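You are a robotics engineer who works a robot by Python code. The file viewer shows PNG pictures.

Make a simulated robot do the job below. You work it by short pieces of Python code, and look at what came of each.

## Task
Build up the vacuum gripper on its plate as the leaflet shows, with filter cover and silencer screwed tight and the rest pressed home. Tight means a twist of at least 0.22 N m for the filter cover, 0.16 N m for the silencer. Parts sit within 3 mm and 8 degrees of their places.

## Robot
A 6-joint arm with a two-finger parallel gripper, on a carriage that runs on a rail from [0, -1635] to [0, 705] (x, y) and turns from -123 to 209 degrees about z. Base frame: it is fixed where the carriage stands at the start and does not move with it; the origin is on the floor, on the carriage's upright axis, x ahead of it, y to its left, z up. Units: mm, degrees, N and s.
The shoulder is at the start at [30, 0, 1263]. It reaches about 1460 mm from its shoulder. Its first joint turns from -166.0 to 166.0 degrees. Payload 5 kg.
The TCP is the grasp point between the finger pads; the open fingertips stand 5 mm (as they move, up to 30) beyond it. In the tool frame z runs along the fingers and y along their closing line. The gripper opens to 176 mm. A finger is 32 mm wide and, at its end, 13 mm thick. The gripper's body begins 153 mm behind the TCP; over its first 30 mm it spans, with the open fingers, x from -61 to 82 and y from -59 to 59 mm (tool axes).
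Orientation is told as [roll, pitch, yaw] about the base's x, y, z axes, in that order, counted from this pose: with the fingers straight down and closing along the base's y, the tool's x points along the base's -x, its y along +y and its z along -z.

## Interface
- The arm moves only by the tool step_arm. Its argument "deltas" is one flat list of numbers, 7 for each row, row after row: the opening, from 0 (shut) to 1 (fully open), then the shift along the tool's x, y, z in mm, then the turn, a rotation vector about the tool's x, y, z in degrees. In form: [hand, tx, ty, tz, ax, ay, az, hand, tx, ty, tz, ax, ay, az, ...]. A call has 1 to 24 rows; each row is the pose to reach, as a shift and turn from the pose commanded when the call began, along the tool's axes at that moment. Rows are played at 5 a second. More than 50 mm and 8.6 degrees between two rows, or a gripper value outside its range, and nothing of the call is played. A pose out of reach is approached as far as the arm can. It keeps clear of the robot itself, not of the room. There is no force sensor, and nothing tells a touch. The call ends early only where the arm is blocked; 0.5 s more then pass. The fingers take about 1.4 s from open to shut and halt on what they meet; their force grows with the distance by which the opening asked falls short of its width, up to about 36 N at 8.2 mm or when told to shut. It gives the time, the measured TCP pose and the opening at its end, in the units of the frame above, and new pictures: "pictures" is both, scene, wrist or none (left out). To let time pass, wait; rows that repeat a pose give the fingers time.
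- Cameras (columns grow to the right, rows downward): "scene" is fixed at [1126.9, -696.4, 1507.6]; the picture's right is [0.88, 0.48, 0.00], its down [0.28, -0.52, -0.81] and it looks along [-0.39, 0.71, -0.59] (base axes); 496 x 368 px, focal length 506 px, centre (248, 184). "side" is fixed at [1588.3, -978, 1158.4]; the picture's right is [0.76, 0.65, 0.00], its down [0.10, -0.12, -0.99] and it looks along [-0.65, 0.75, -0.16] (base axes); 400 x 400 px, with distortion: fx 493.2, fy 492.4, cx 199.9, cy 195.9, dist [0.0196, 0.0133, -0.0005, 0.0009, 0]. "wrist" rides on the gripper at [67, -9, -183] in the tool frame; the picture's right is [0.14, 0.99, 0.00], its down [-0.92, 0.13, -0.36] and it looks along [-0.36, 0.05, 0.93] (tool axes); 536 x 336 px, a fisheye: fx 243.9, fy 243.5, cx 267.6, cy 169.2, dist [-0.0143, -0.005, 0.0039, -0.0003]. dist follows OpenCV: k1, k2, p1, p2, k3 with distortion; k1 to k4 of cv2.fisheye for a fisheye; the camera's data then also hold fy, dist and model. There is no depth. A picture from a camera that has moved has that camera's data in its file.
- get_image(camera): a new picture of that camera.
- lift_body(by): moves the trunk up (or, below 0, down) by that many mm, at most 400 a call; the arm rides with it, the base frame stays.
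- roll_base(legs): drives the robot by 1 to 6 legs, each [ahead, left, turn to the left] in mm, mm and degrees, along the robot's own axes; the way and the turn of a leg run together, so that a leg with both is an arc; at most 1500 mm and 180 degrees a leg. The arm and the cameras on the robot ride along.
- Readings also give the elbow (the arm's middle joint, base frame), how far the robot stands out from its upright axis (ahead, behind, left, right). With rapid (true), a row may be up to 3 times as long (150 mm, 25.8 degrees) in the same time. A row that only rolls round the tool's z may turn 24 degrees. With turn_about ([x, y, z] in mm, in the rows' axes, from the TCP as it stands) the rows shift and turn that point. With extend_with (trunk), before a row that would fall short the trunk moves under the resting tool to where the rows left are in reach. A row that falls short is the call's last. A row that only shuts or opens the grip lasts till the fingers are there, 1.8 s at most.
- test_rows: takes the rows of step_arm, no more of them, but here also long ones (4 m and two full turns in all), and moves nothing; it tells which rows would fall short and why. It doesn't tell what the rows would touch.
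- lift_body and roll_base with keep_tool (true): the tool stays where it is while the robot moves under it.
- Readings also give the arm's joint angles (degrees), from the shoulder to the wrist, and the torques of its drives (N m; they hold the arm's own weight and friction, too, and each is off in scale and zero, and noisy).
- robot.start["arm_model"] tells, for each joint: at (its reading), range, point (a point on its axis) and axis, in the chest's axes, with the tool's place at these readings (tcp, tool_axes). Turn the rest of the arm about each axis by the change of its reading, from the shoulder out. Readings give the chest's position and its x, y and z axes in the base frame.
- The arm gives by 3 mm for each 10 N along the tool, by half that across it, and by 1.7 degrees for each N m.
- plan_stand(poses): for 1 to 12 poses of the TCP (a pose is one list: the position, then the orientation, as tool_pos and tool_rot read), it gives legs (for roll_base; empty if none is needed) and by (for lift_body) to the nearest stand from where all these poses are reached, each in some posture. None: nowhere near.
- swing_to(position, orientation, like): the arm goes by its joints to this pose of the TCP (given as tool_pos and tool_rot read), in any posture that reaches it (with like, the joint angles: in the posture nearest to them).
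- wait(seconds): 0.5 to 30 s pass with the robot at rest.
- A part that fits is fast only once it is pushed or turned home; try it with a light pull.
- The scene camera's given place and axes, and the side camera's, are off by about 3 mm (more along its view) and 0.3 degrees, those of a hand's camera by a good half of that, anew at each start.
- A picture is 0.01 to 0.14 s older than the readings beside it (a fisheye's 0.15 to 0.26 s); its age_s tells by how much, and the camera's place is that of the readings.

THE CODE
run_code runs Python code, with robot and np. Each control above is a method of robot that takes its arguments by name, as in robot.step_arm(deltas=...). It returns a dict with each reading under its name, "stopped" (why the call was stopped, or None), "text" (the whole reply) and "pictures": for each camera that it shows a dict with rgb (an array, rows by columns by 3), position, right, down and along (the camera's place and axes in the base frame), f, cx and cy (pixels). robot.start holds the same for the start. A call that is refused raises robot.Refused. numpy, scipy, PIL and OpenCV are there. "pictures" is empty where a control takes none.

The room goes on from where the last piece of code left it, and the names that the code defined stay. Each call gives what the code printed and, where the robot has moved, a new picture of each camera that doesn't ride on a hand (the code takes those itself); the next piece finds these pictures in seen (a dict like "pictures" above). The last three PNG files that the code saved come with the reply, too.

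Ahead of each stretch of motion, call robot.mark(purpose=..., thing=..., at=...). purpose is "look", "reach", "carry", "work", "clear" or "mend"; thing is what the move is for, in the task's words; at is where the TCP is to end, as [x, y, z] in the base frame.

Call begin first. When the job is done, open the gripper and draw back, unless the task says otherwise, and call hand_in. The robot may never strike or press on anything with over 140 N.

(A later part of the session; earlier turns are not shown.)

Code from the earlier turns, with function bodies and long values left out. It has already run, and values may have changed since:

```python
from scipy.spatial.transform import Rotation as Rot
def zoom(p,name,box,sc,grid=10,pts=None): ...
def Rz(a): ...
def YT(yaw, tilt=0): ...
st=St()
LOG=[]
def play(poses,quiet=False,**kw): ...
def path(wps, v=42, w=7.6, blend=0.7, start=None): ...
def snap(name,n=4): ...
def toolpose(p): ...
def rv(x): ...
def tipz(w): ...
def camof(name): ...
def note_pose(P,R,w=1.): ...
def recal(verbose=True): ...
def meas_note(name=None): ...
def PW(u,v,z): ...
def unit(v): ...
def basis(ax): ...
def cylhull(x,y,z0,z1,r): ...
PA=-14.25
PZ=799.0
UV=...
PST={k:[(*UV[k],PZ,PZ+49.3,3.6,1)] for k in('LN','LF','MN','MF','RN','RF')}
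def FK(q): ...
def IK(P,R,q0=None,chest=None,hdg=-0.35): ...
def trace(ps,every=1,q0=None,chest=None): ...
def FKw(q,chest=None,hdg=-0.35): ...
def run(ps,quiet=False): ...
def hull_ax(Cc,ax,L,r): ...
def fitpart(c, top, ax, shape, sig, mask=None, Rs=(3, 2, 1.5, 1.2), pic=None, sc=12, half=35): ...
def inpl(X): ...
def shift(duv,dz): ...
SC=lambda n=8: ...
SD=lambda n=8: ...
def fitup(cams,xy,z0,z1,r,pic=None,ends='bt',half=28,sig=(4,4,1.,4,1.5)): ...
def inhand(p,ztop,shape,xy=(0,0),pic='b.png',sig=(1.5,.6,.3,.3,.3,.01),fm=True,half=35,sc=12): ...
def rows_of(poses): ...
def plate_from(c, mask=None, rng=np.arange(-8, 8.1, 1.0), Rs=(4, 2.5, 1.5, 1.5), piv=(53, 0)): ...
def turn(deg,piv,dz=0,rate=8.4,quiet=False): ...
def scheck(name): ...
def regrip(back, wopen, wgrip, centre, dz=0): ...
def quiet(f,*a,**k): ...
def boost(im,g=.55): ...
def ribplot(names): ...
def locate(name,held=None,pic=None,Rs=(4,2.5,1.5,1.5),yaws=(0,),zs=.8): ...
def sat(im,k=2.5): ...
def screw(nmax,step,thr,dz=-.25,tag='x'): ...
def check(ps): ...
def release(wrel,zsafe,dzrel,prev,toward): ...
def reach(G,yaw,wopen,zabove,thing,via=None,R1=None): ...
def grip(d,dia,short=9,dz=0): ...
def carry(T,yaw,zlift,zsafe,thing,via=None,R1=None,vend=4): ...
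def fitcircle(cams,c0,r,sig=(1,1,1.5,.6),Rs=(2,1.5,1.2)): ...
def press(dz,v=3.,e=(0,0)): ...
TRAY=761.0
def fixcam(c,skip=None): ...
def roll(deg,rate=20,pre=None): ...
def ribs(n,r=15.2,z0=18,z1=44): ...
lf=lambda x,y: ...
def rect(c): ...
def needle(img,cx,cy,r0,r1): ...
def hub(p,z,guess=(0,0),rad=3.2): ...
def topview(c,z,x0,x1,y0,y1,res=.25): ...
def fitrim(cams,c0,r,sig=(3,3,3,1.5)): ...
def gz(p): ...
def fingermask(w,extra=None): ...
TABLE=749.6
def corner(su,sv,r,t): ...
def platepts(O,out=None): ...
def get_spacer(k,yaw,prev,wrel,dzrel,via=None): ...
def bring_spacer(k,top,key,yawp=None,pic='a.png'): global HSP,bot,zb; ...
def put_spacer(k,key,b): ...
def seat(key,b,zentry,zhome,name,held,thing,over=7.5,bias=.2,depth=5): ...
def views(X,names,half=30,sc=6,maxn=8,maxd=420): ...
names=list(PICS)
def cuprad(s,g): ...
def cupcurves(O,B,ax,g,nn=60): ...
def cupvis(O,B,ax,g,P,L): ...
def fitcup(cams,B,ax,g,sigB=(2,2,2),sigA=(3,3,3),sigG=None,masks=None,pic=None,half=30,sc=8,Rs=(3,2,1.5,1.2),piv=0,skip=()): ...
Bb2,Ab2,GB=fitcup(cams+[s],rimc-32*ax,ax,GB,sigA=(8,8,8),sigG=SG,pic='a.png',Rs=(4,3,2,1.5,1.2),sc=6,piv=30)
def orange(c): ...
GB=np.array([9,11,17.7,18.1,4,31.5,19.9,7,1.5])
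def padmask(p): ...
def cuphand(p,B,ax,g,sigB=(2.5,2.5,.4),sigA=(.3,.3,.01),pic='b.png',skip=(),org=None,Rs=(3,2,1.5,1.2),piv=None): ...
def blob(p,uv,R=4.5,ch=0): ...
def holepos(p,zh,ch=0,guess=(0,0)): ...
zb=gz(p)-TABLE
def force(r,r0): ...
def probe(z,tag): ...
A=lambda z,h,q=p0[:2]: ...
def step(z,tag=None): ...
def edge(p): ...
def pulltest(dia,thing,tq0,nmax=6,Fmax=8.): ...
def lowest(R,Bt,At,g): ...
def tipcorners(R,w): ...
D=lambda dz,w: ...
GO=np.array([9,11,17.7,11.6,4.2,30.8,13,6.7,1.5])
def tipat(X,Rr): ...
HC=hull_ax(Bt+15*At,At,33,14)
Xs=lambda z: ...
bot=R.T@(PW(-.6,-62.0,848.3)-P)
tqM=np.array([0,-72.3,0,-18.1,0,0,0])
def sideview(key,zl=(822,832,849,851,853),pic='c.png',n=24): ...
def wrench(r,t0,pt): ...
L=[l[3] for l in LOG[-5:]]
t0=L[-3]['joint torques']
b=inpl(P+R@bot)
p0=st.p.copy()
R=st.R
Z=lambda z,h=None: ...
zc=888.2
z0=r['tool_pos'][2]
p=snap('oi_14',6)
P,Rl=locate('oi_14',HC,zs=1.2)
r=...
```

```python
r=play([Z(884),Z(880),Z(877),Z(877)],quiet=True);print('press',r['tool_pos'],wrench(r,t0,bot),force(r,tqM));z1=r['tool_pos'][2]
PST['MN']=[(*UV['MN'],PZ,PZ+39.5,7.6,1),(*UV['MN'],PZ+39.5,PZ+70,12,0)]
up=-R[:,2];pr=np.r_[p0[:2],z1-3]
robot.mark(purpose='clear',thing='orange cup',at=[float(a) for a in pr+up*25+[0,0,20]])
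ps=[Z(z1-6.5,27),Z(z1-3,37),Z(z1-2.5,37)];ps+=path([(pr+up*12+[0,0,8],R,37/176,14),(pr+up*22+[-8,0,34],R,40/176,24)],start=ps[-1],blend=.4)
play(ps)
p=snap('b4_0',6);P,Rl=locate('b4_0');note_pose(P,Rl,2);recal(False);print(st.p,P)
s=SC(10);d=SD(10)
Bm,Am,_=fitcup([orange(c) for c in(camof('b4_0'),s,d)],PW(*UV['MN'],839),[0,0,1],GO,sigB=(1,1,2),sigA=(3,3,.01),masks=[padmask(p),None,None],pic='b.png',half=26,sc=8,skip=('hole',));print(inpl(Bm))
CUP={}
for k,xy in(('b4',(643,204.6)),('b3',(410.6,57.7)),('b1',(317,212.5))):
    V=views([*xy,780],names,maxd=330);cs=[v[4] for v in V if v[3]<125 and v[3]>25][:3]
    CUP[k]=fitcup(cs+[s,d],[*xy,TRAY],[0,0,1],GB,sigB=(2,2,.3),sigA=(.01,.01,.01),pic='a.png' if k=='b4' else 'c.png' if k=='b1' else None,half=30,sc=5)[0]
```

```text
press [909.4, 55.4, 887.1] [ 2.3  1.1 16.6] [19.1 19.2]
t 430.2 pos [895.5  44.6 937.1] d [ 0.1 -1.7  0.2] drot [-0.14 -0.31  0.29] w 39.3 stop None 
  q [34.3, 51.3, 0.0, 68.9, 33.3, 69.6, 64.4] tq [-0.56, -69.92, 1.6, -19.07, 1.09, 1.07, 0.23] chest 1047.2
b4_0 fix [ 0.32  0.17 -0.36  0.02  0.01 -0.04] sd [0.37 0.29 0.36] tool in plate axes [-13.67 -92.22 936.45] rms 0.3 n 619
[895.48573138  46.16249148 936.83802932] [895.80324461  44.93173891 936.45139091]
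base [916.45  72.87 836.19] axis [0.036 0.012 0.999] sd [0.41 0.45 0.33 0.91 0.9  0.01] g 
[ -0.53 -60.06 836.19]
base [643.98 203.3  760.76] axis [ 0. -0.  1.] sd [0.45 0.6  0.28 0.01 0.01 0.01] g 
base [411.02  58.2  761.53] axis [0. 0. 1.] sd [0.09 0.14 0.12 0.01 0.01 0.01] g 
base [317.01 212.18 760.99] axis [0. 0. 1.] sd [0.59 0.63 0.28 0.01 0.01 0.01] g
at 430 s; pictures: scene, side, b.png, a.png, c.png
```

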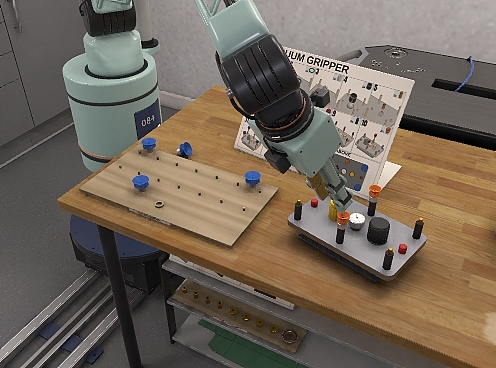

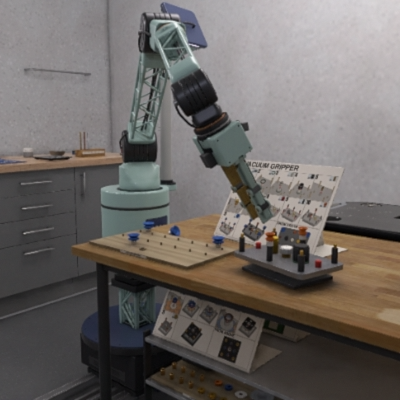

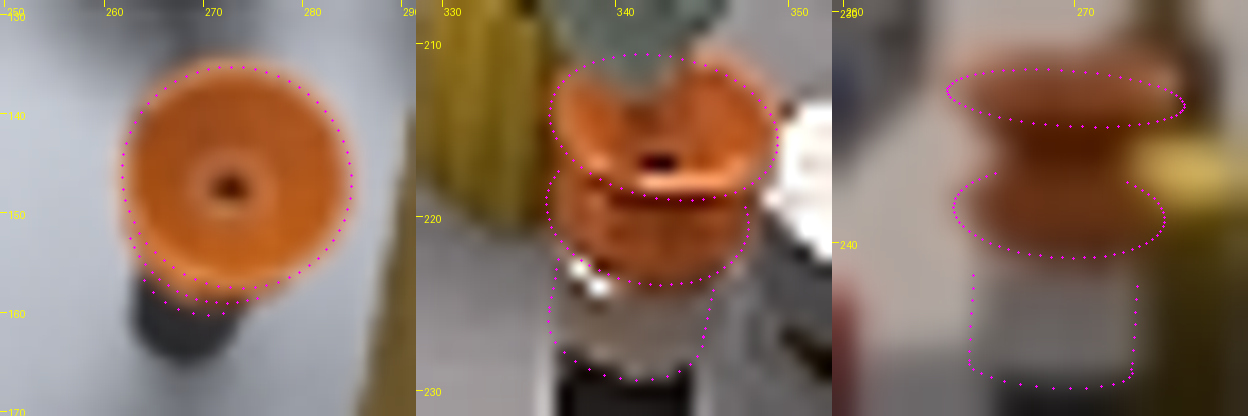

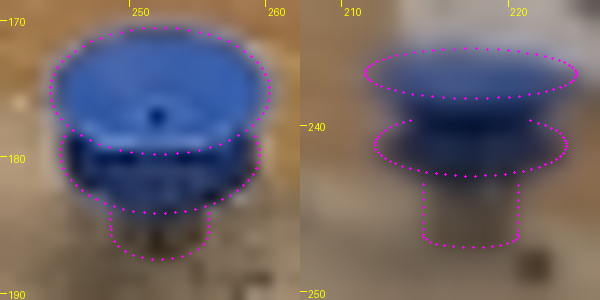

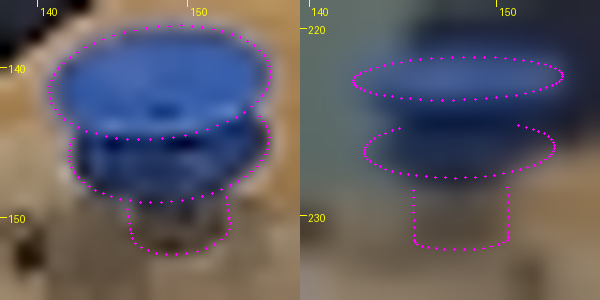

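```python
def reach2(G,R1,wopen,via,thing,up=None,d1=48):
    G=np.array(G,float);up=np.array([0,0,1.]) if up is None else up
    robot.mark(purpose='reach',thing=thing,at=[float(a) for a in G])
    ps=path(via+[(G+up*d1,R1,wopen/176,30),(G+up*10,R1,None,18),(G,R1,None,6)],blend=.6);check(ps);return ps
G=[643.6,203.8,777.5+30]
ps=reach2(G,YT(-70),55,[(np.r_[800,100,935],YT(-98,-20),46/176),(np.r_[660,193,885],YT(-72,-1),55/176)],'blue cup');trace(ps,3)
play(ps)
p=snap('b4_1',8);meas_note('b4_1');recal(False)
Bh,Ah=cuphand(p,[0,0,gz(p)-TRAY],[0,0,-1],GB,sigB=(3,3,.4))
```

```text
0 [889.  50. 937.] [34. 51. 70. 32. 70. 64.] 0.0
3 [789. 108. 931.] [30. 42. 87. 20. 61. 55.] 0.0
6 [691. 172. 896.] [ 24.  33. 108.   7.  42.  49.] 0.0
9 [644. 204. 840.] [ 20.  33. 119.  -0.  28.  49.] 0.0
12 [644. 204. 808.] [ 20.  36. 119.   0.  25.  49.] 0.0
13 [644. 204. 808.] [ 20.  36. 119.   0.  25.  49.] 0.0
t 433.4 pos [641.1 204.1 808.3] d [-2.5  0.3  0.8] drot [ 0.03 -0.09  0.1 ] w 55.3 stop None 
  q [20.3, 35.7, 0.0, 119.5, 0.1, 24.7, 49.0] tq [-1.32, -49.1, 1.92, -10.38, -0.33, 0.28, 0.34] chest 1047.2
base [-0.24  0.65 46.94] axis [ 0.001 -0.    -1.   ] sd [0.17 0.15 0.37 0.3  0.29 0.01] g
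at 433 s; pictures: scene, side, b.png
```

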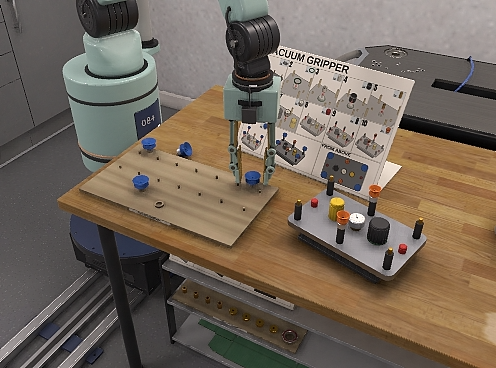

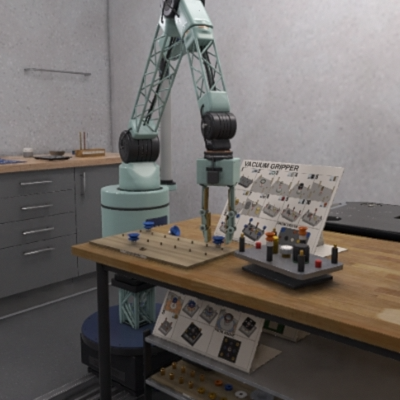

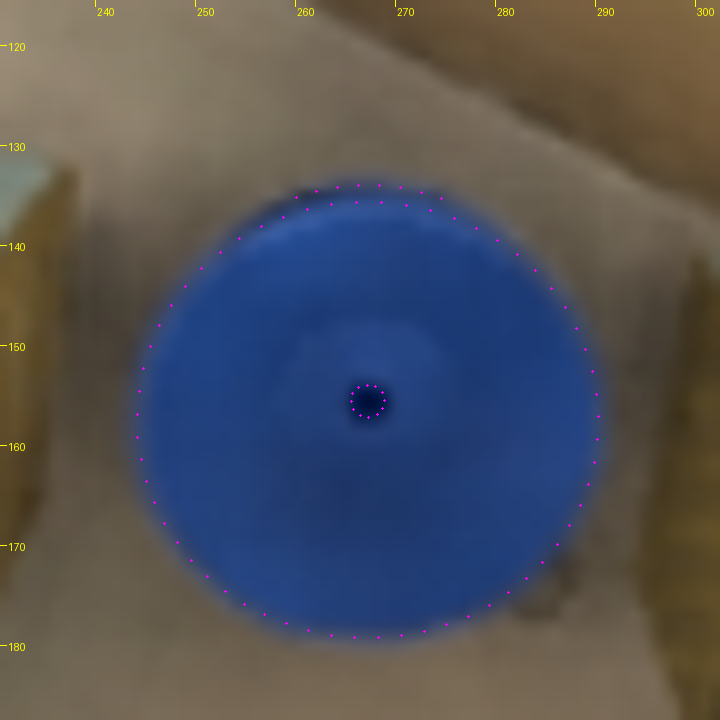

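```python
def bring_cup(k,Bh,key,yawp,via=None):
    global zb,bot,HC,tfree,Bc,Ac
    grip(Bh[:2] if np.abs(Bh[:2]).max()>.5 else [0,0],40,9)
    p=snap(k+'_2',8);zb=gz(p)-TRAY
    Bc,Ac=cuphand(p,[0,0.1,zb],[0,0,-1],GB,sigB=(2.5,.5,.3),sigA=(.5,1,.01),pic=None);bot=Bc
    T=PW(*UV[key],853)-YT(yawp)@bot;d=unit(np.r_[T[:2]-st.p[:2],0])
    carry(T,yawp,866,944,'blue cup',via=via or [(np.r_[st.p[:2],940]+d*130,None,None)])
    p=snap(k+'_3',10);HC=cylhull(bot[0],0,zb-32.5,zb+.5,21);tfree=st.last['joint torques']
    P,R=locate(k+'_3',HC,'a.png');B2,A2=cuphand(p,Bc,Ac,GB,sigB=(1,.5,.3),sigA=(.7,2,.01));bot=(B2+Bc)/2;b=inpl(P+R@bot)
    print('bottom',bot.round(2),'at',b,'target',UV[key],'tilt',(Rz(-PA)@R@A2).round(3));return b
b=bring_cup('b4',Bh,'RF',-30)
```

```text
t 434.7 pos [643.6 203.9 807.1] d [-0.4  0.1 -0.6] drot [ 0.02 -0.09  0.08] w 39.3 stop None 
  q [20.3, 35.8, 0.0, 119.3, 0.1, 24.8, 49.0] tq [-1.25, -49.13, 0.46, -10.36, -0.35, 0.46, 0.34] chest 1047.2
base [ 0.78  0.16 46.78] axis [ 0.006 -0.001 -1.   ] sd [0.17 0.16 0.29 0.49 0.82 0.01] g 
t 438.7 pos [1053.4  161.7  899.9] d [-0.6  0.1  0.1] drot [-0.19 -0.12 -0.1 ] w 39.3 stop None 
  q [14.5, 61.7, 0.0, 44.0, -0.2, 74.2, 15.3] tq [-2.11, -77.53, 1.03, -20.66, -0.64, 0.18, 0.45] chest 1047.3
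b4_3 fix [ 1.34  1.15  0.4  -0.01  0.04  0.04] sd [0.31 0.31 0.45] tool in plate axes [110.85  60.87 900.43] rms 0.2 n 215
base [ 0.47  0.22 46.78] axis [ 0.02  -0.002 -1.   ] sd [0.2  0.16 0.29 0.67 1.39 0.01] g 
bottom [ 0.63  0.19 46.78] at [110.35  61.09 853.65] target (110.2, 60.2) tilt [-0.021  0.006  1.   ]
at 439 s; pictures: scene, side, a.png, b.png
```

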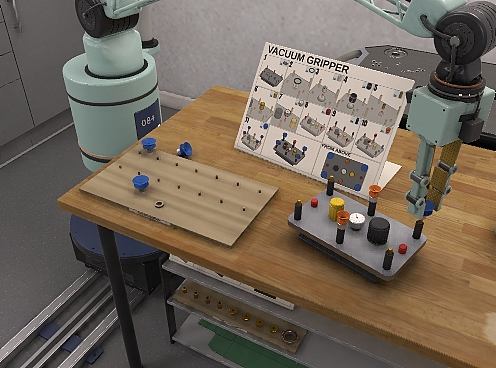

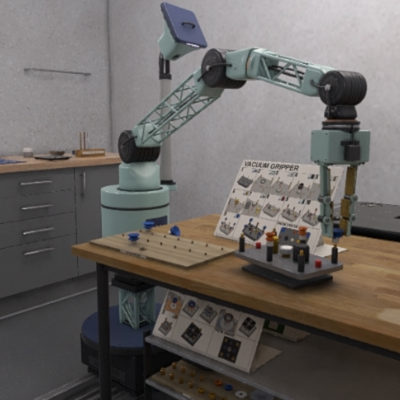

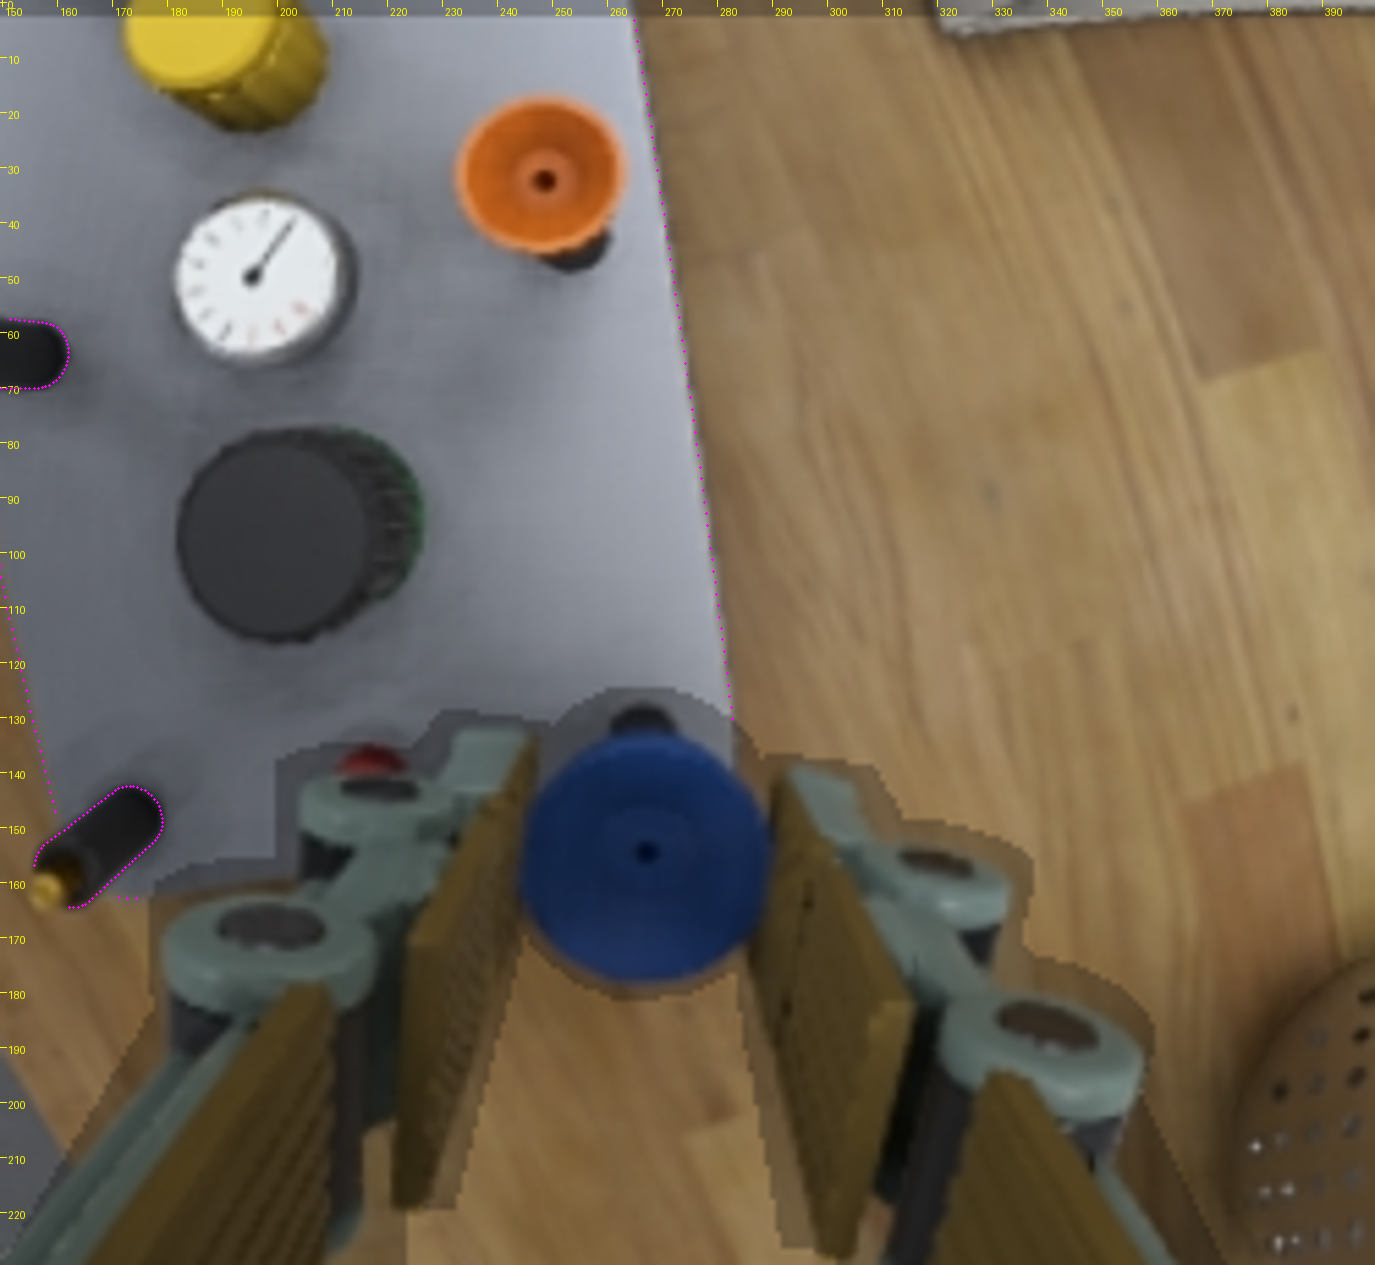

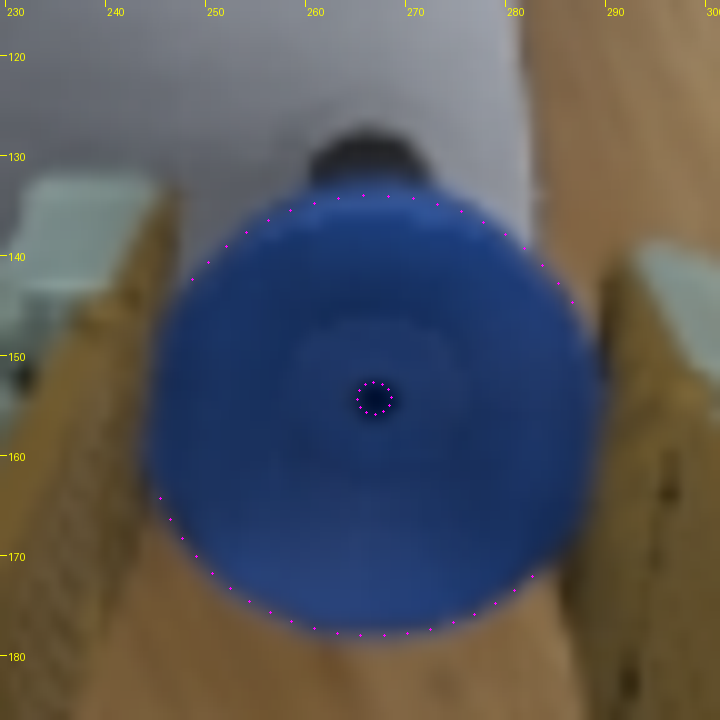

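```python
def cuphull(B,A,g=GB): 
    e1,e2=basis(A);return [B+A*s_+r_*(np.cos(t)*e1+np.sin(t)*e2) for s_,r_ in((0,9),(g[2],g[3]),(g[5],g[6])) for t in np.arange(24)*np.pi/12]
def put_cup(k,key,b,thing='blue cup',over=10.5,skip_entry=False):
    e=np.array(UV[key])-b[:2]+[.1,0];assert np.abs(e).max()<2.5,e
    robot.mark(purpose='work',thing=thing,at=list(map(float,shift(e,838.8-b[2]))))
    if not skip_entry:
        d1=b[2]-844.3;ps=path([(shift(e*.9,-2.2),None,None,2.2),(shift(e*.9,-d1),None,None,3)],blend=.4);r=play(ps)
        p=snap(k+'_4',5);P,R=locate(k+'_4',HC,zs=1.2);b1=inpl(P+R@bot);F=wrench(r,tfree,bot);print('  part at',b1,'F',F)
        if b1[2]>846.6 or F[2]>4.5: print('  NOT FREE');return False
    else: b1=b
    dz=b1[2]-838.8;r=press(dz+over,3.5);F=wrench(r,tfree,bot)
    p=snap(k+'_5',5);P,R=locate(k+'_5',HC,zs=1.2);b2=inpl(P+R@bot);print('  part at',b2,'F',F,force(r,tfree))
    ok=b2[2]<840.3 and F[2]>13
    if ok: PST[key]=[(*UV[key],PZ,PZ+39.5,7.6,1),(*UV[key],PZ+39.5,PZ+52,9,0),(*UV[key],PZ+52,PZ+71.5,19.5,0)]
    return ok
bot=np.array([.85,.15,zb]);HC=cuphull(bot,np.array([0,0,-1.]));P,R=locate('b4_3',HC);b=inpl(P+R@bot);print(b)
ok=put_cup('b4','RF',b);print(ok)
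```

```text
b4_3 fix [ 1.34  1.17  0.42 -0.01  0.04  0.05] sd [0.28 0.28 0.45] tool in plate axes [110.85  60.89 900.46] rms 0.2 n 235
[110.12  61.12 853.66]
t 439.9 pos [1054.5  161.9  890. ] d [ 0.6  1.1 -0.4] drot [-0.19 -0.12 -0.1 ] w 39.3 stop None 
  q [14.5, 62.1, 0.0, 44.2, -0.2, 73.6, 15.3] tq [-1.4, -79.49, 1.4, -21.0, -0.6, -0.01, 0.51] chest 1047.2
b4_4 fix [ 0.9   0.26  0.8  -0.01  0.04  0.03] sd [0.27 0.27 0.48] tool in plate axes [111.84  60.2  891.04] rms 0.2 n 231
  part at [111.11  60.36 844.24] F [-0.4  0.1 -1.3]
t 441.5 pos [1054.7  160.3  884.4] d [ 0.8 -0.5  9.9] drot [-0.29 -0.3  -0.2 ] w 39.3 stop None 
  q [14.6, 62.2, 0.0, 44.8, -0.1, 72.7, 15.3] tq [-1.72, -60.0, 0.92, -12.11, -0.86, -0.12, 0.42] chest 1048.2
b4_5 fix [ 0.66  1.05  0.8  -0.    0.05  0.02] sd [0.26 0.26 0.47] tool in plate axes [111.56  60.04 885.3 ] rms 0.2 n 226
  part at [111.02  60.25 838.5 ] F [-0.7  0.6 17.5] [16.5 18.4]
True
at 441 s; pictures: scene, side
```

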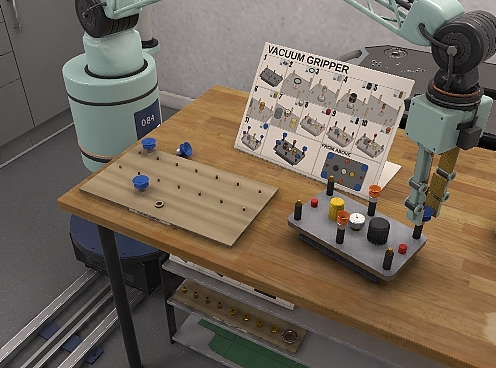

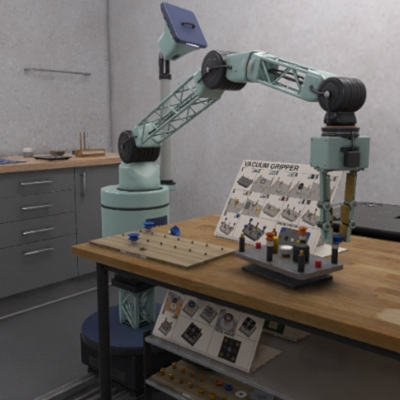

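```python
def lightpull(t0,Fmin=-3.5):
    p0=st.p.copy();R=st.R;z0=st.last['tool_pos'][2];Z=lambda z:(np.r_[p0[:2],z],R,st.h)
    r=play([Z((p0[2]+z0-2)/2),Z(z0-2.5),Z(z0-1.5)],quiet=True);print('eased',r['tool_pos'],wrench(r,t0,bot))
    for dz in(-.5,.4,1.2,2.,2.7):
        r=play([Z(z0+dz)],quiet=True);F=wrench(r,t0,bot);print('cmd',round(z0+dz,1),r['tool_pos'],F)
        if r['tool_pos'][2]>z0+1: return False
        if F[2]<Fmin: return True
    return True
tf=(np.array(tfree)+np.array(LOG[-2][3]['joint torques']))/2
print(lightpull(tf))
```

```text
eased [1054.7, 160.3, 884.4] [1.  0.3 1.9]
cmd 883.9 [1054.7, 160.3, 884.4] [ 1.2 -0.  -1.1]
cmd 884.8 [1054.7, 160.3, 884.4] [ 0.6 -0.3 -0.4]
cmd 885.6 [1054.7, 160.3, 884.4] [ 0.5  0.6 -2.2]
cmd 886.4 [1054.7, 160.3, 884.4] [ 0.5 -0.2 -4.7]
True
at 444 s; pictures: scene, side
```

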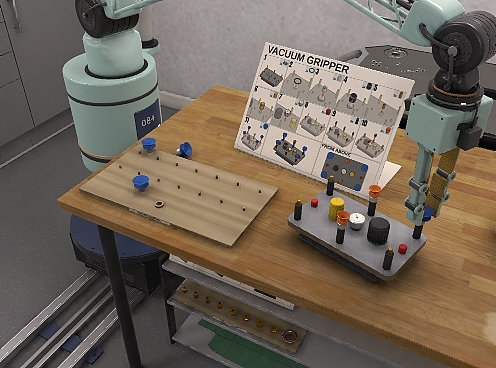

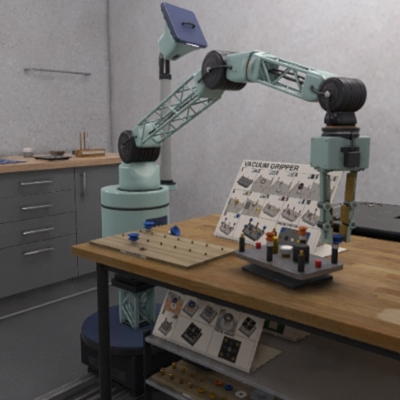

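```python
G=[411.0,58.2,777.5+30]
release(52,920,-2,'blue cup',G)
p=snap('b3_0',4);locate('b3_0');note_pose(*p['loc'],2);recal(False)
ps=reach2(G,YT(-30),55,[(np.r_[760,115,922],None,54/176),(np.r_[432,61,882],YT(-30),55/176)],'blue cup');play(ps)
p=snap('b3_1',8);meas_note('b3_1');recal(False)
Bh,Ah=cuphand(p,[0,0,gz(p)-TRAY],[0,0,-1],GB,sigB=(3,3,.4),pic='c.png');assert np.abs(Bh[:2]).max()<3.5
b=bring_cup('b3',Bh,'RN',-14.25)
```

```text
t 445.5 pos [1046.1  159.6  920.2] d [0.1 0.1 0.2] drot [-0.27 -0.07 -0.2 ] w 52.0 stop None 
  q [14.7, 60.0, 0.0, 45.3, -0.2, 74.4, 15.1] tq [-1.44, -76.99, 1.03, -19.1, -0.33, 0.1, 0.44] chest 1047.6
b3_0 fix [ 1.1   1.42 -0.56  0.03 -0.04 -0.01] sd [0.35 0.34 0.46] tool in plate axes [104.66  57.22 919.54] rms 0.2 n 202
t 450.2 pos [409.4  58.2 807.7] d [-1.6 -0.   0.2] drot [-0.14 -0.04 -0.1 ] w 54.5 stop None 
  q [44.4, 30.7, 0.0, 134.5, 0.2, 14.8, -14.9] tq [-1.58, -42.75, 1.91, -7.09, -0.6, 0.29, 0.53] chest 1047.6
base [-1.29  0.98 46.35] axis [ 0.001 -0.    -1.   ] sd [0.18 0.12 0.37 0.3  0.3  0.01] g 
t 451.6 pos [411.4  59.3 806.6] d [-0.9  0.9 -1. ] drot [-0.07  0.04 -0.09] w 38.7 stop None 
  q [44.1, 30.8, 0.0, 134.3, 0.0, 14.9, -14.4] tq [-0.51, -42.61, 0.92, -6.97, -0.54, 0.04, 0.49] chest 1047.6
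base [ 0.48 -0.07 46.02] axis [ 0.004  0.    -1.   ] sd [0.19 0.17 0.29 0.49 0.9  0.01] g 
t 456.8 pos [1025.1   45.4  898.6] d [ 0.9 -0.  -0.4] drot [ 0.1  -0.02  0.15] w 38.7 stop None 
  q [21.0, 63.2, 0.0, 40.6, 0.1, 76.1, -7.3] tq [-2.41, -80.5, 0.97, -20.81, -0.51, 0.24, 0.43] chest 1047.6
b3_3 fix [ 0.29  0.05  0.29  0.03 -0.01 -0.05] sd [0.35 0.25 0.44] tool in plate axes [111.39 -59.5  899.03] rms 0.27 n 244
base [ 0.2   0.02 46.  ] axis [ 0.014 -0.001 -1.   ] sd [0.19 0.16 0.29 0.67 1.28 0.01] g 
bottom [ 0.34 -0.03 46.01] at [111.03 -59.4  853.02] target (110.2, -60.2) tilt [-0.013 -0.004  1.   ]
at 457 s; pictures: scene, side, c.png, a.png, b.png
```

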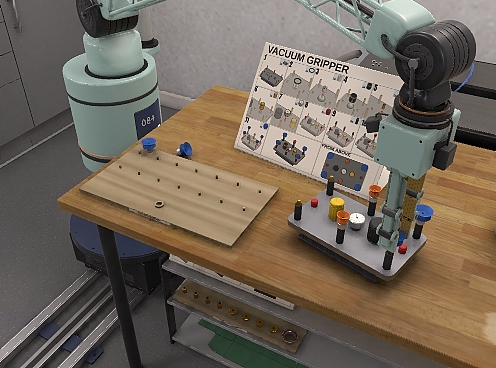

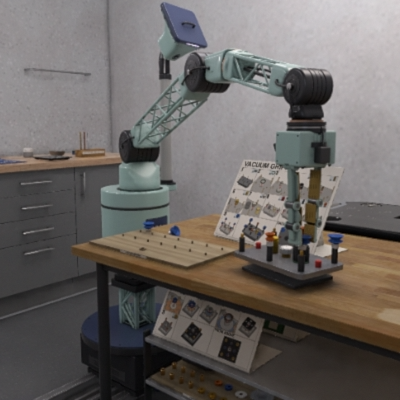

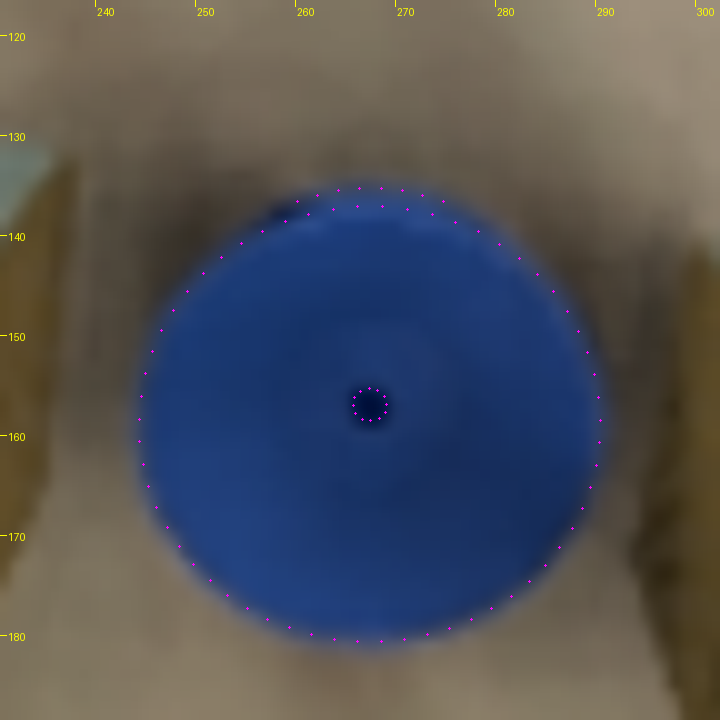

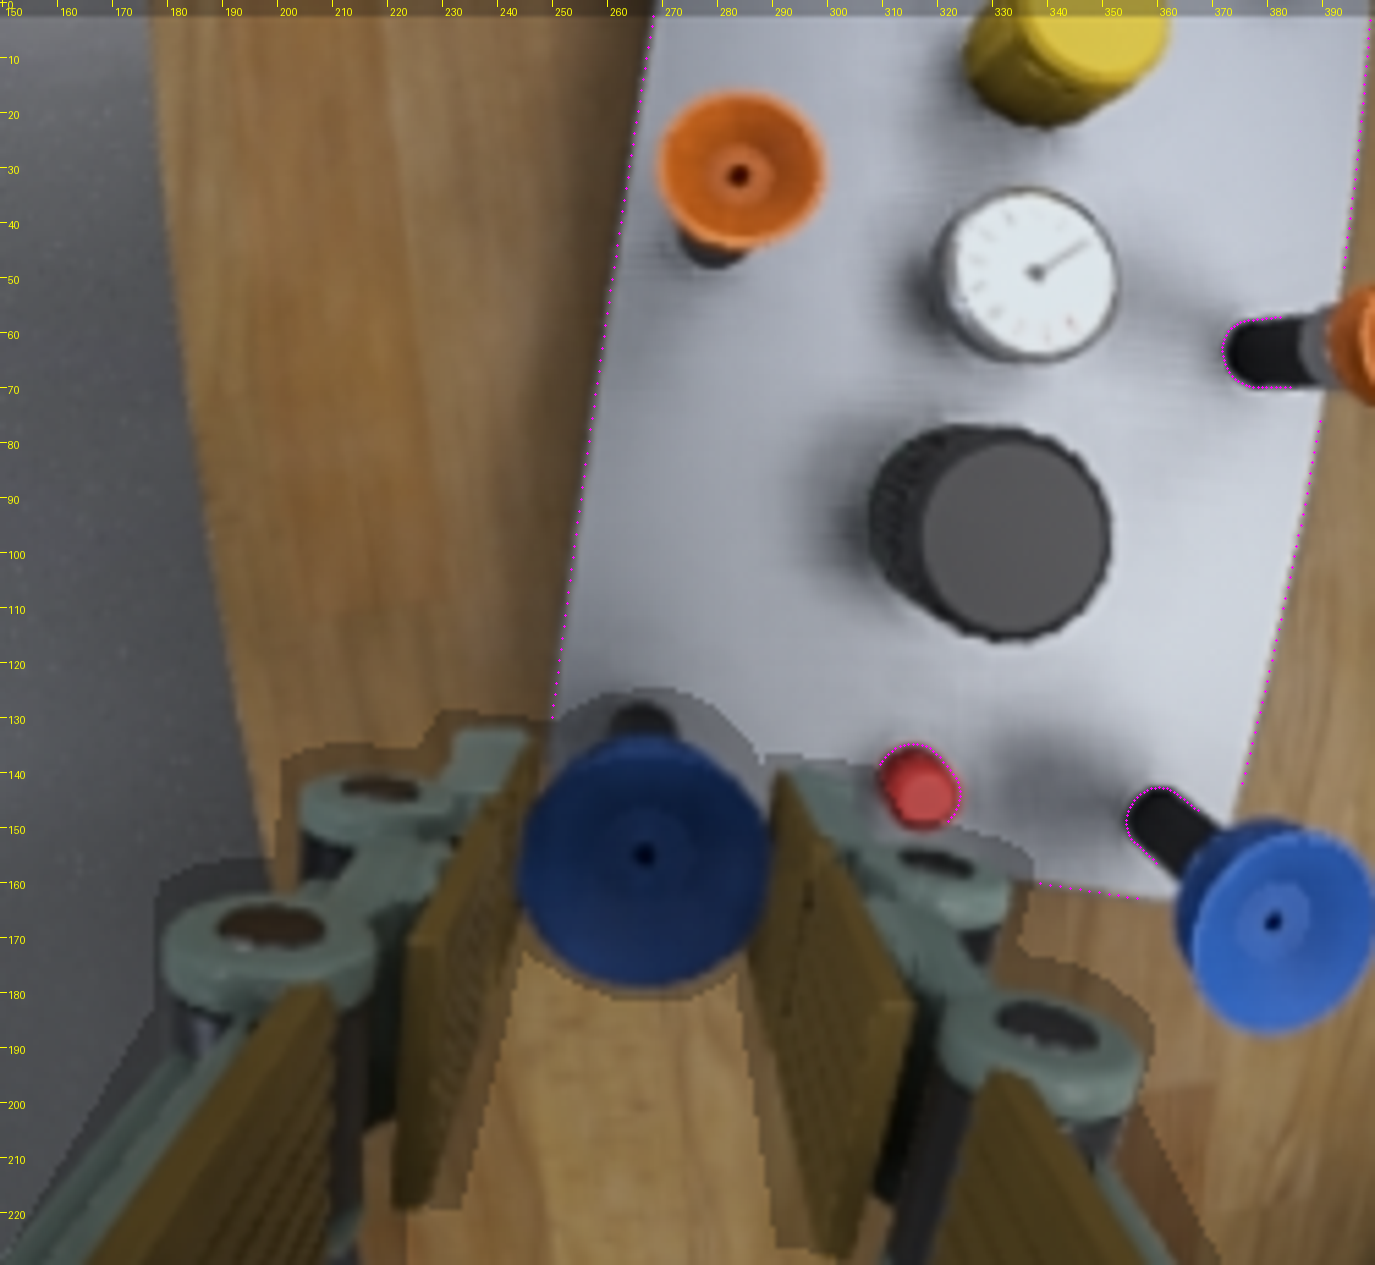

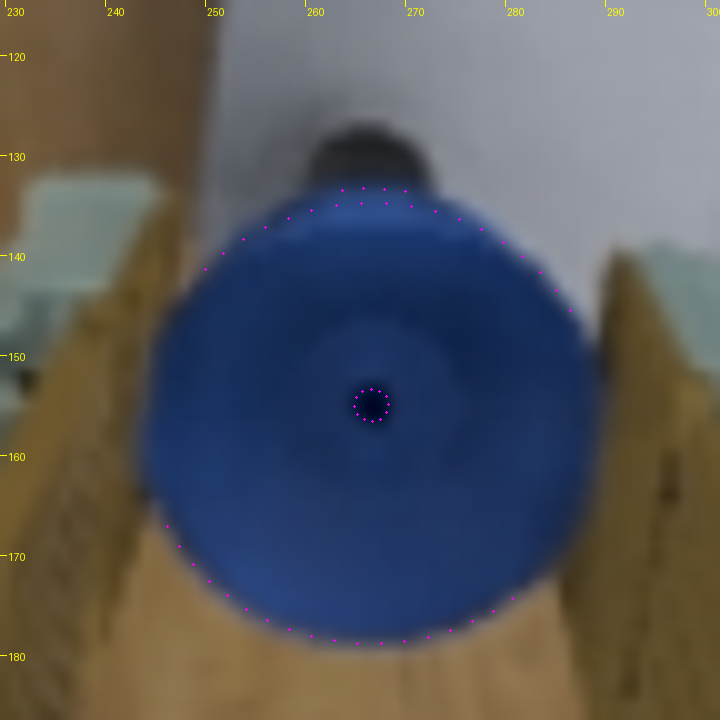

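```python
bot=np.array([.55,0,zb]);HC=cuphull(bot,np.array([0,0,-1.]));P,R=locate('b3_3',HC);b=inpl(P+R@bot);print(b)
ok=put_cup('b3','RN',b,over=11);print(ok)
s=SC(12);d=SD(12)
Bb2,Ab2,_=fitcup([camof(n) for n in('sp6_1','sp3_1','sp2_1')]+[s,d],Bb2,Ab2,GB,sigA=(3,3,3),pic='a.png',sc=5,piv=30)
print('rim',Bb2+31*Ab2,np.degrees(np.arcsin(Ab2[2])),np.degrees(np.arctan2(Ab2[1],Ab2[0])))
topview(camof('sp6_1'),TRAY,350,480,190,310,.15).save('b.png')
for yaw in(-37,-14,10):
  for t in(-12,-18,-24,-30):
    R1=YT(yaw,t);G=np.array([317,212.3,792])-R1@[0,0,17.];q,e=IK(G,R1,[37,30,0,130,0,40,0]);q2,e2=IK(G+[0,0,60],R1,q);print(yaw,t,q.round(),q2.round())
```

```text
b3_3 fix [ 0.41  0.06  0.32  0.03 -0.01 -0.03] sd [0.32 0.25 0.43] tool in plate axes [111.5  -59.46 899.06] rms 0.27 n 262
[110.93 -59.33 852.98]
t 457.9 pos [1024.1   45.   891.1] d [0.6 0.2 0.8] drot [ 0.19 -0.05  0.15] w 38.7 stop None 
  q [21.1, 63.2, 0.0, 41.5, 0.2, 75.2, -7.4] tq [1.45, -79.36, 0.69, -20.96, -1.02, 0.59, 0.38] chest 1047.6
b3_4 fix [ 0.3   0.69  0.41  0.05  0.01 -0.08] sd [0.31 0.23 0.46] tool in plate axes [111.29 -60.05 891.69] rms 0.27 n 264
  part at [110.78 -59.94 845.61] F [1.1 1.9 0.2]
t 459.5 pos [1024.6   44.8  881.8] d [ 1.1 -0.   9.3] drot [ 0.02 -0.32 -0.05] w 38.7 stop None 
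  q [21.1, 63.5, 0.0, 42.1, 0.1, 74.2, -7.2] tq [-1.32, -61.31, 1.18, -11.67, -0.6, 0.07, 0.45] chest 1047.9
b3_5 fix [ 0.25 -0.1   1.33  0.04 -0.   -0.  ] sd [0.32 0.22 0.45] tool in plate axes [111.15 -60.53 883.52] rms 0.27 n 253
  part at [110.81 -60.48 837.44] F [-0.3  0.5 18.7] [18.  19.6]
True
base [384.07 253.52 755.88] axis [0.863 0.155 0.481] sd [0.08 0.16 0.28 2.59 0.56 1.48] g 
rim [410.81508613 258.33856595 770.78807368] 28.754730248120314 10.203159432063407
-37 -12 [ 37.  28.   0. 146.  -0.  17.  -0.] [ 37.  21.   0. 144.  -0.  27.  -0.]
-37 -18 [ 37.  30.   0. 142.  -0.  25.  -0.] [ 37.  24.   0. 141.  -0.  34.  -0.]
-37 -24 [ 37.  33.   0. 138.  -0.  33.  -0.] [ 37.  26.   0. 137.  -0.  41.  -0.]
-37 -30 [ 37.  35.   0. 135.  -0.  40.  -0.] [ 37.  29.   0. 134.  -0.  47.  -0.]
-14 -12 [ 34.  28.   0. 147. -14.  17.  -6.] [ 34.  21.   0. 145.  -9.  26. -11.]
-14 -18 [ 32.  30.   0. 143. -14.  24.  -5.] [ 32.  23.   0. 141. -10.  33.  -9.]
-14 -24 [ 31.  33.   0. 139. -13.  32.  -5.] [ 31.  26.   0. 138. -11.  39.  -7.]
-14 -30 [ 30.  35.   0. 136. -13.  39.  -4.] [ 30.  29.   0. 135. -11.  46.  -6.]
10 -12 [ 30.  28.   0. 149. -32.  15.  -9.] [ 30.  20.   0. 147. -20.  24. -22.]
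10 -18 [ 27.  30.   0. 146. -30.  22.  -8.] [ 27.  22.   0. 144. -22.  30. -17.]
10 -24 [ 25.  32.   0. 143. -29.  29.  -7.] [ 25.  25.   0. 141. -23.  36. -13.]
10 -30 [ 22.  34.   0. 140. -28.  35.  -6.] [ 22.  28.   0. 138. -24.  42. -11.]
at 459 s; pictures: scene, side, a.png, b.png
```

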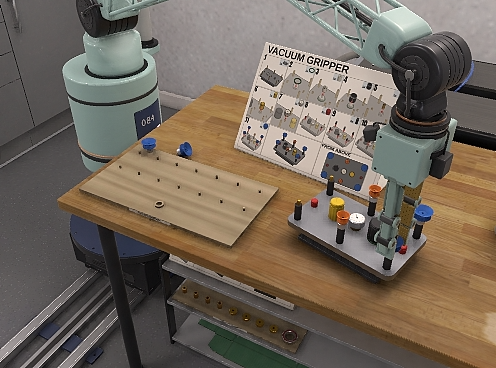

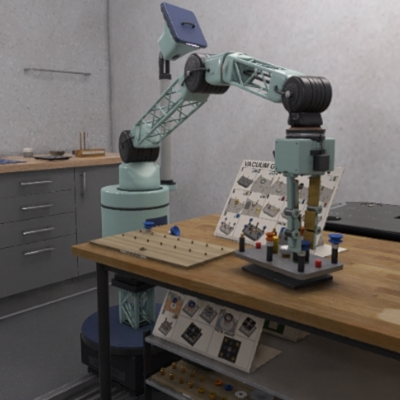

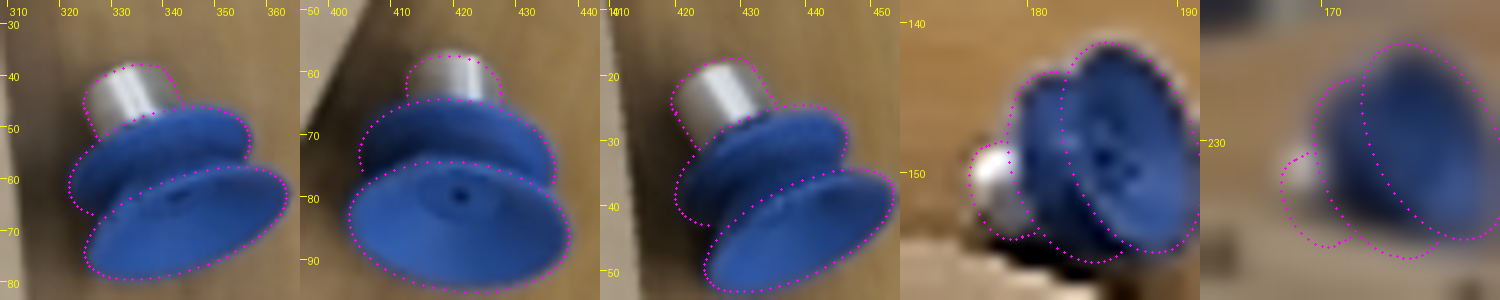

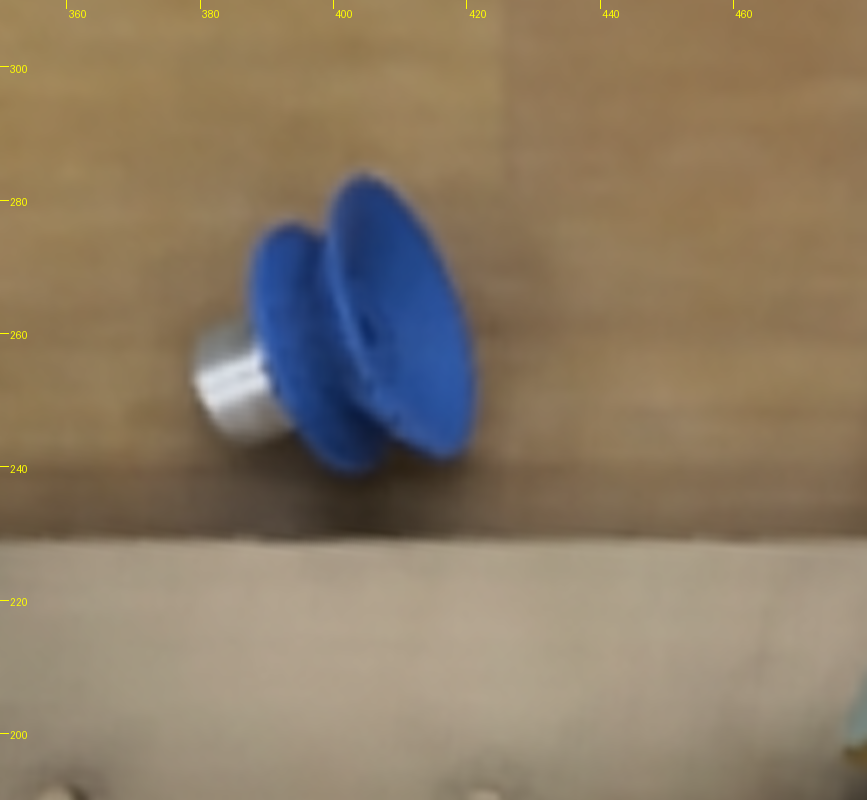

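```python
RC2=Bb2+31*Ab2+[0,0,.8]
def graspR(a,rho,dd):
    y=unit(np.cross([0,0,1.],a));y=rv(a*rho)@y;z=rv(y*dd)@(-a);return np.stack([np.cross(y,z),y,z],1)
def fingerpts(w):
    t=tipz(w);P=[]
    for sy in(1,-1):
        for u in np.linspace(0,1,9):
            for a in np.linspace(-1,1,5):
                for k in np.linspace(0,1,8): P.append([a*(16+3*u),sy*(w/2+k*(14+18*u)),t-40*u])
    return np.array(P)
FP=fingerpts(50)
def clear(P,R):
    Q=P+FP@R.T;dt=np.where(Q[:,1]<229.3,Q[:,2]-TRAY,np.hypot(Q[:,1]-229.3,np.maximum(Q[:,2]-TRAY,0)));return dt.min(),(Q[:,2]-TABLE).min()
print(graspR(Ab2,0,-21).round(2),YT(10.2,-40).round(2))
for dd in(-11,-21,-30):
  for rho in(0,-6,-10,-14):
    R1=graspR(Ab2,rho,dd);best=None
    for m in np.arange(14,3,-.25):
        G=RC2-R1@[-(16-m),0,30-m]
        if min(clear(G,R1))>3.2: best=(m,np.round(clear(G,R1),1));break
    body=np.array([G+R1@[x,y,z] for x in(-61,82) for y in(-59,59) for z in(-153,-183,-260)])
    lf=min(348-(b_[0]-508)*.155+(b_[2]-750)*.62-b_[1] for b_ in body)
    print(dd,rho,best,'leaflet',round(lf),IK(G,R1,[20,40,0,120,0,70,0])[0].round())
```

```text
[[-0.75 -0.18 -0.64]
 [-0.14  0.98 -0.11]
 [ 0.65  0.   -0.76]] [[-0.75 -0.18 -0.63]
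 [-0.14  0.98 -0.11]
 [ 0.64  0.   -0.77]]
-11 0 (np.float64(5.25), array([ 3.3, 14.7])) leaflet 53 [ 11.  47.   0. 120. -19.  63.  -5.]
-11 -6 (np.float64(7.0), array([3.5, 8.7])) leaflet 49 [ 10.  47.   0. 120. -19.  62.   1.]
-11 -10 (np.float64(8.25), array([3.3, 4.6])) leaflet 47 [ 10.  48.   0. 120. -20.  62.   6.]
-11 -14 (np.float64(7.5), array([6.1, 3.5])) leaflet 47 [ 10.  47.   0. 120. -20.  62.  10.]
-21 0 (np.float64(5.25), array([ 3.3, 14.7])) leaflet 75 [ 13.  42.   0. 125. -19.  52.  -6.]
-21 -6 (np.float64(7.0), array([3.5, 8.7])) leaflet 68 [ 11.  42.   0. 126. -21.  51.   2.]
-21 -10 (np.float64(8.25), array([3.4, 4.7])) leaflet 64 [ 11.  42.   0. 126. -22.  51.   7.]
-21 -14 (np.float64(7.5), array([6.1, 3.5])) leaflet 61 [ 10.  42.   0. 126. -23.  51.  12.]
-30 0 (np.float64(5.25), array([ 3.5, 14.9])) leaflet 95 [ 14.  38.   0. 130. -19.  42.  -7.]
-30 -6 (np.float64(7.25), array([3.4, 8.6])) leaflet 85 [ 13.  38.   0. 131. -22.  41.   2.]
-30 -10 (np.float64(8.5), array([3.4, 4.6])) leaflet 78 [ 11.  38.   0. 132. -25.  41.   9.]
-30 -14 (np.float64(7.75), array([6.1, 3.4])) leaflet 74 [ 10.  38.   0. 132. -27.  41.  15.]
at 459 s; pictures: none, as the robot has not moved
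```

```python
R1=graspR(Ab2,-10,-26);gp2=np.array([-8.,0,22.]);G=RC2-R1@gp2;up=-R1[:,2];print(G,np.round(clear(G,R1),1))
release(52,920,6.8,'blue cup',G)
p=snap('b2_0',4);locate('b2_0');note_pose(*p['loc'],2);recal(False)
robot.mark(purpose='mend',thing='blue cup',at=[float(a) for a in G])
mid=Rot.from_rotvec(.35*Rot.from_matrix(R1@st.R.T).as_rotvec()).as_matrix()@st.R
ps=path([(np.r_[780,130,922],mid,53/176),(G+up*95,R1,53/176),(G+up*45,R1,None,26),(G+up*22,R1,None,14),(G+up*14,R1,None,5)],blend=.6);trace(ps,4);check(ps);play(ps)
p=snap('b2_1',10);Pm,Rm=toolpose(p);meas_note('b2_1');recal(False);s=SC(10);d=SD(10)
B5,A5,_=fitcup([camof('b2_1')],Bb2+[0,0,.8],Ab2,GB,sigB=(1.5,1.5,1),sigA=(2,2,2),masks=[padmask(p)],pic='b.png',half=40,sc=9,piv=31)
print(B5+31*A5,Rm.T@(B5+31*A5-Pm),Rm.T@A5)
zoom(p,'a.png',(190,90,350,230),6)
```

```text
[416.48309365 262.32897953 793.94764189] [3.9 5.1]
t 461.3 pos [1015.7   47.5  921.5] d [-0.2 -0.   1.5] drot [-0.1  -0.39  0.05] w 51.5 stop None 
  q [21.1, 60.8, 0.0, 43.3, 0.1, 75.5, -7.3] tq [-1.16, -79.27, 0.93, -20.39, -0.4, 0.35, 0.3] chest 1048.5
b2_0 fix [ 1.41  1.01  0.1   0.03 -0.01 -0.07] sd [0.4  0.29 0.46] tool in plate axes [102.9  -59.42 921.35] rms 0.25 n 232
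0 [1009.   50.  921.] [21. 60. 44. -0. 75. -7.] 0.0
4 [861. 102. 921.] [20. 47. 74. -5. 66. -8.] 0.0
8 [711. 163. 911.] [ 17.  39.  95. -10.  62.  -5.] 0.0
12 [565. 233. 887.] [ 13.  36. 112. -16.  59.  -1.] 0.0
16 [450. 273. 843.] [  9.  36. 125. -20.  53.   5.] 0.0
20 [425. 265. 806.] [ 10.  39. 128. -22.  47.   7.] 0.0
21 [424. 265. 805.] [ 10.  39. 128. -22.  47.   7.] 0.0
t 465.8 pos [423.7 265.4 804.9] d [-0.6  0.6 -0.4] drot [ 0.03  0.09 -0.22] w 52.7 stop None 
  q [10.4, 39.0, 0.0, 128.4, -22.2, 47.3, 6.9] tq [-2.51, -46.86, 0.56, -3.97, -0.65, 2.3, 0.51] chest 1048.5
base [383.24 252.4  757.77] axis [0.876 0.166 0.452] sd [0.26 0.2  0.72 1.78 0.64 1.16] g 
[410.40449129 257.55138683 771.78242571] [-8.01884142 -1.34271349 36.30573121] [-0.46332621  0.01677658 -0.88602899]
at 466 s; pictures: scene, side, b.png, a.png
```

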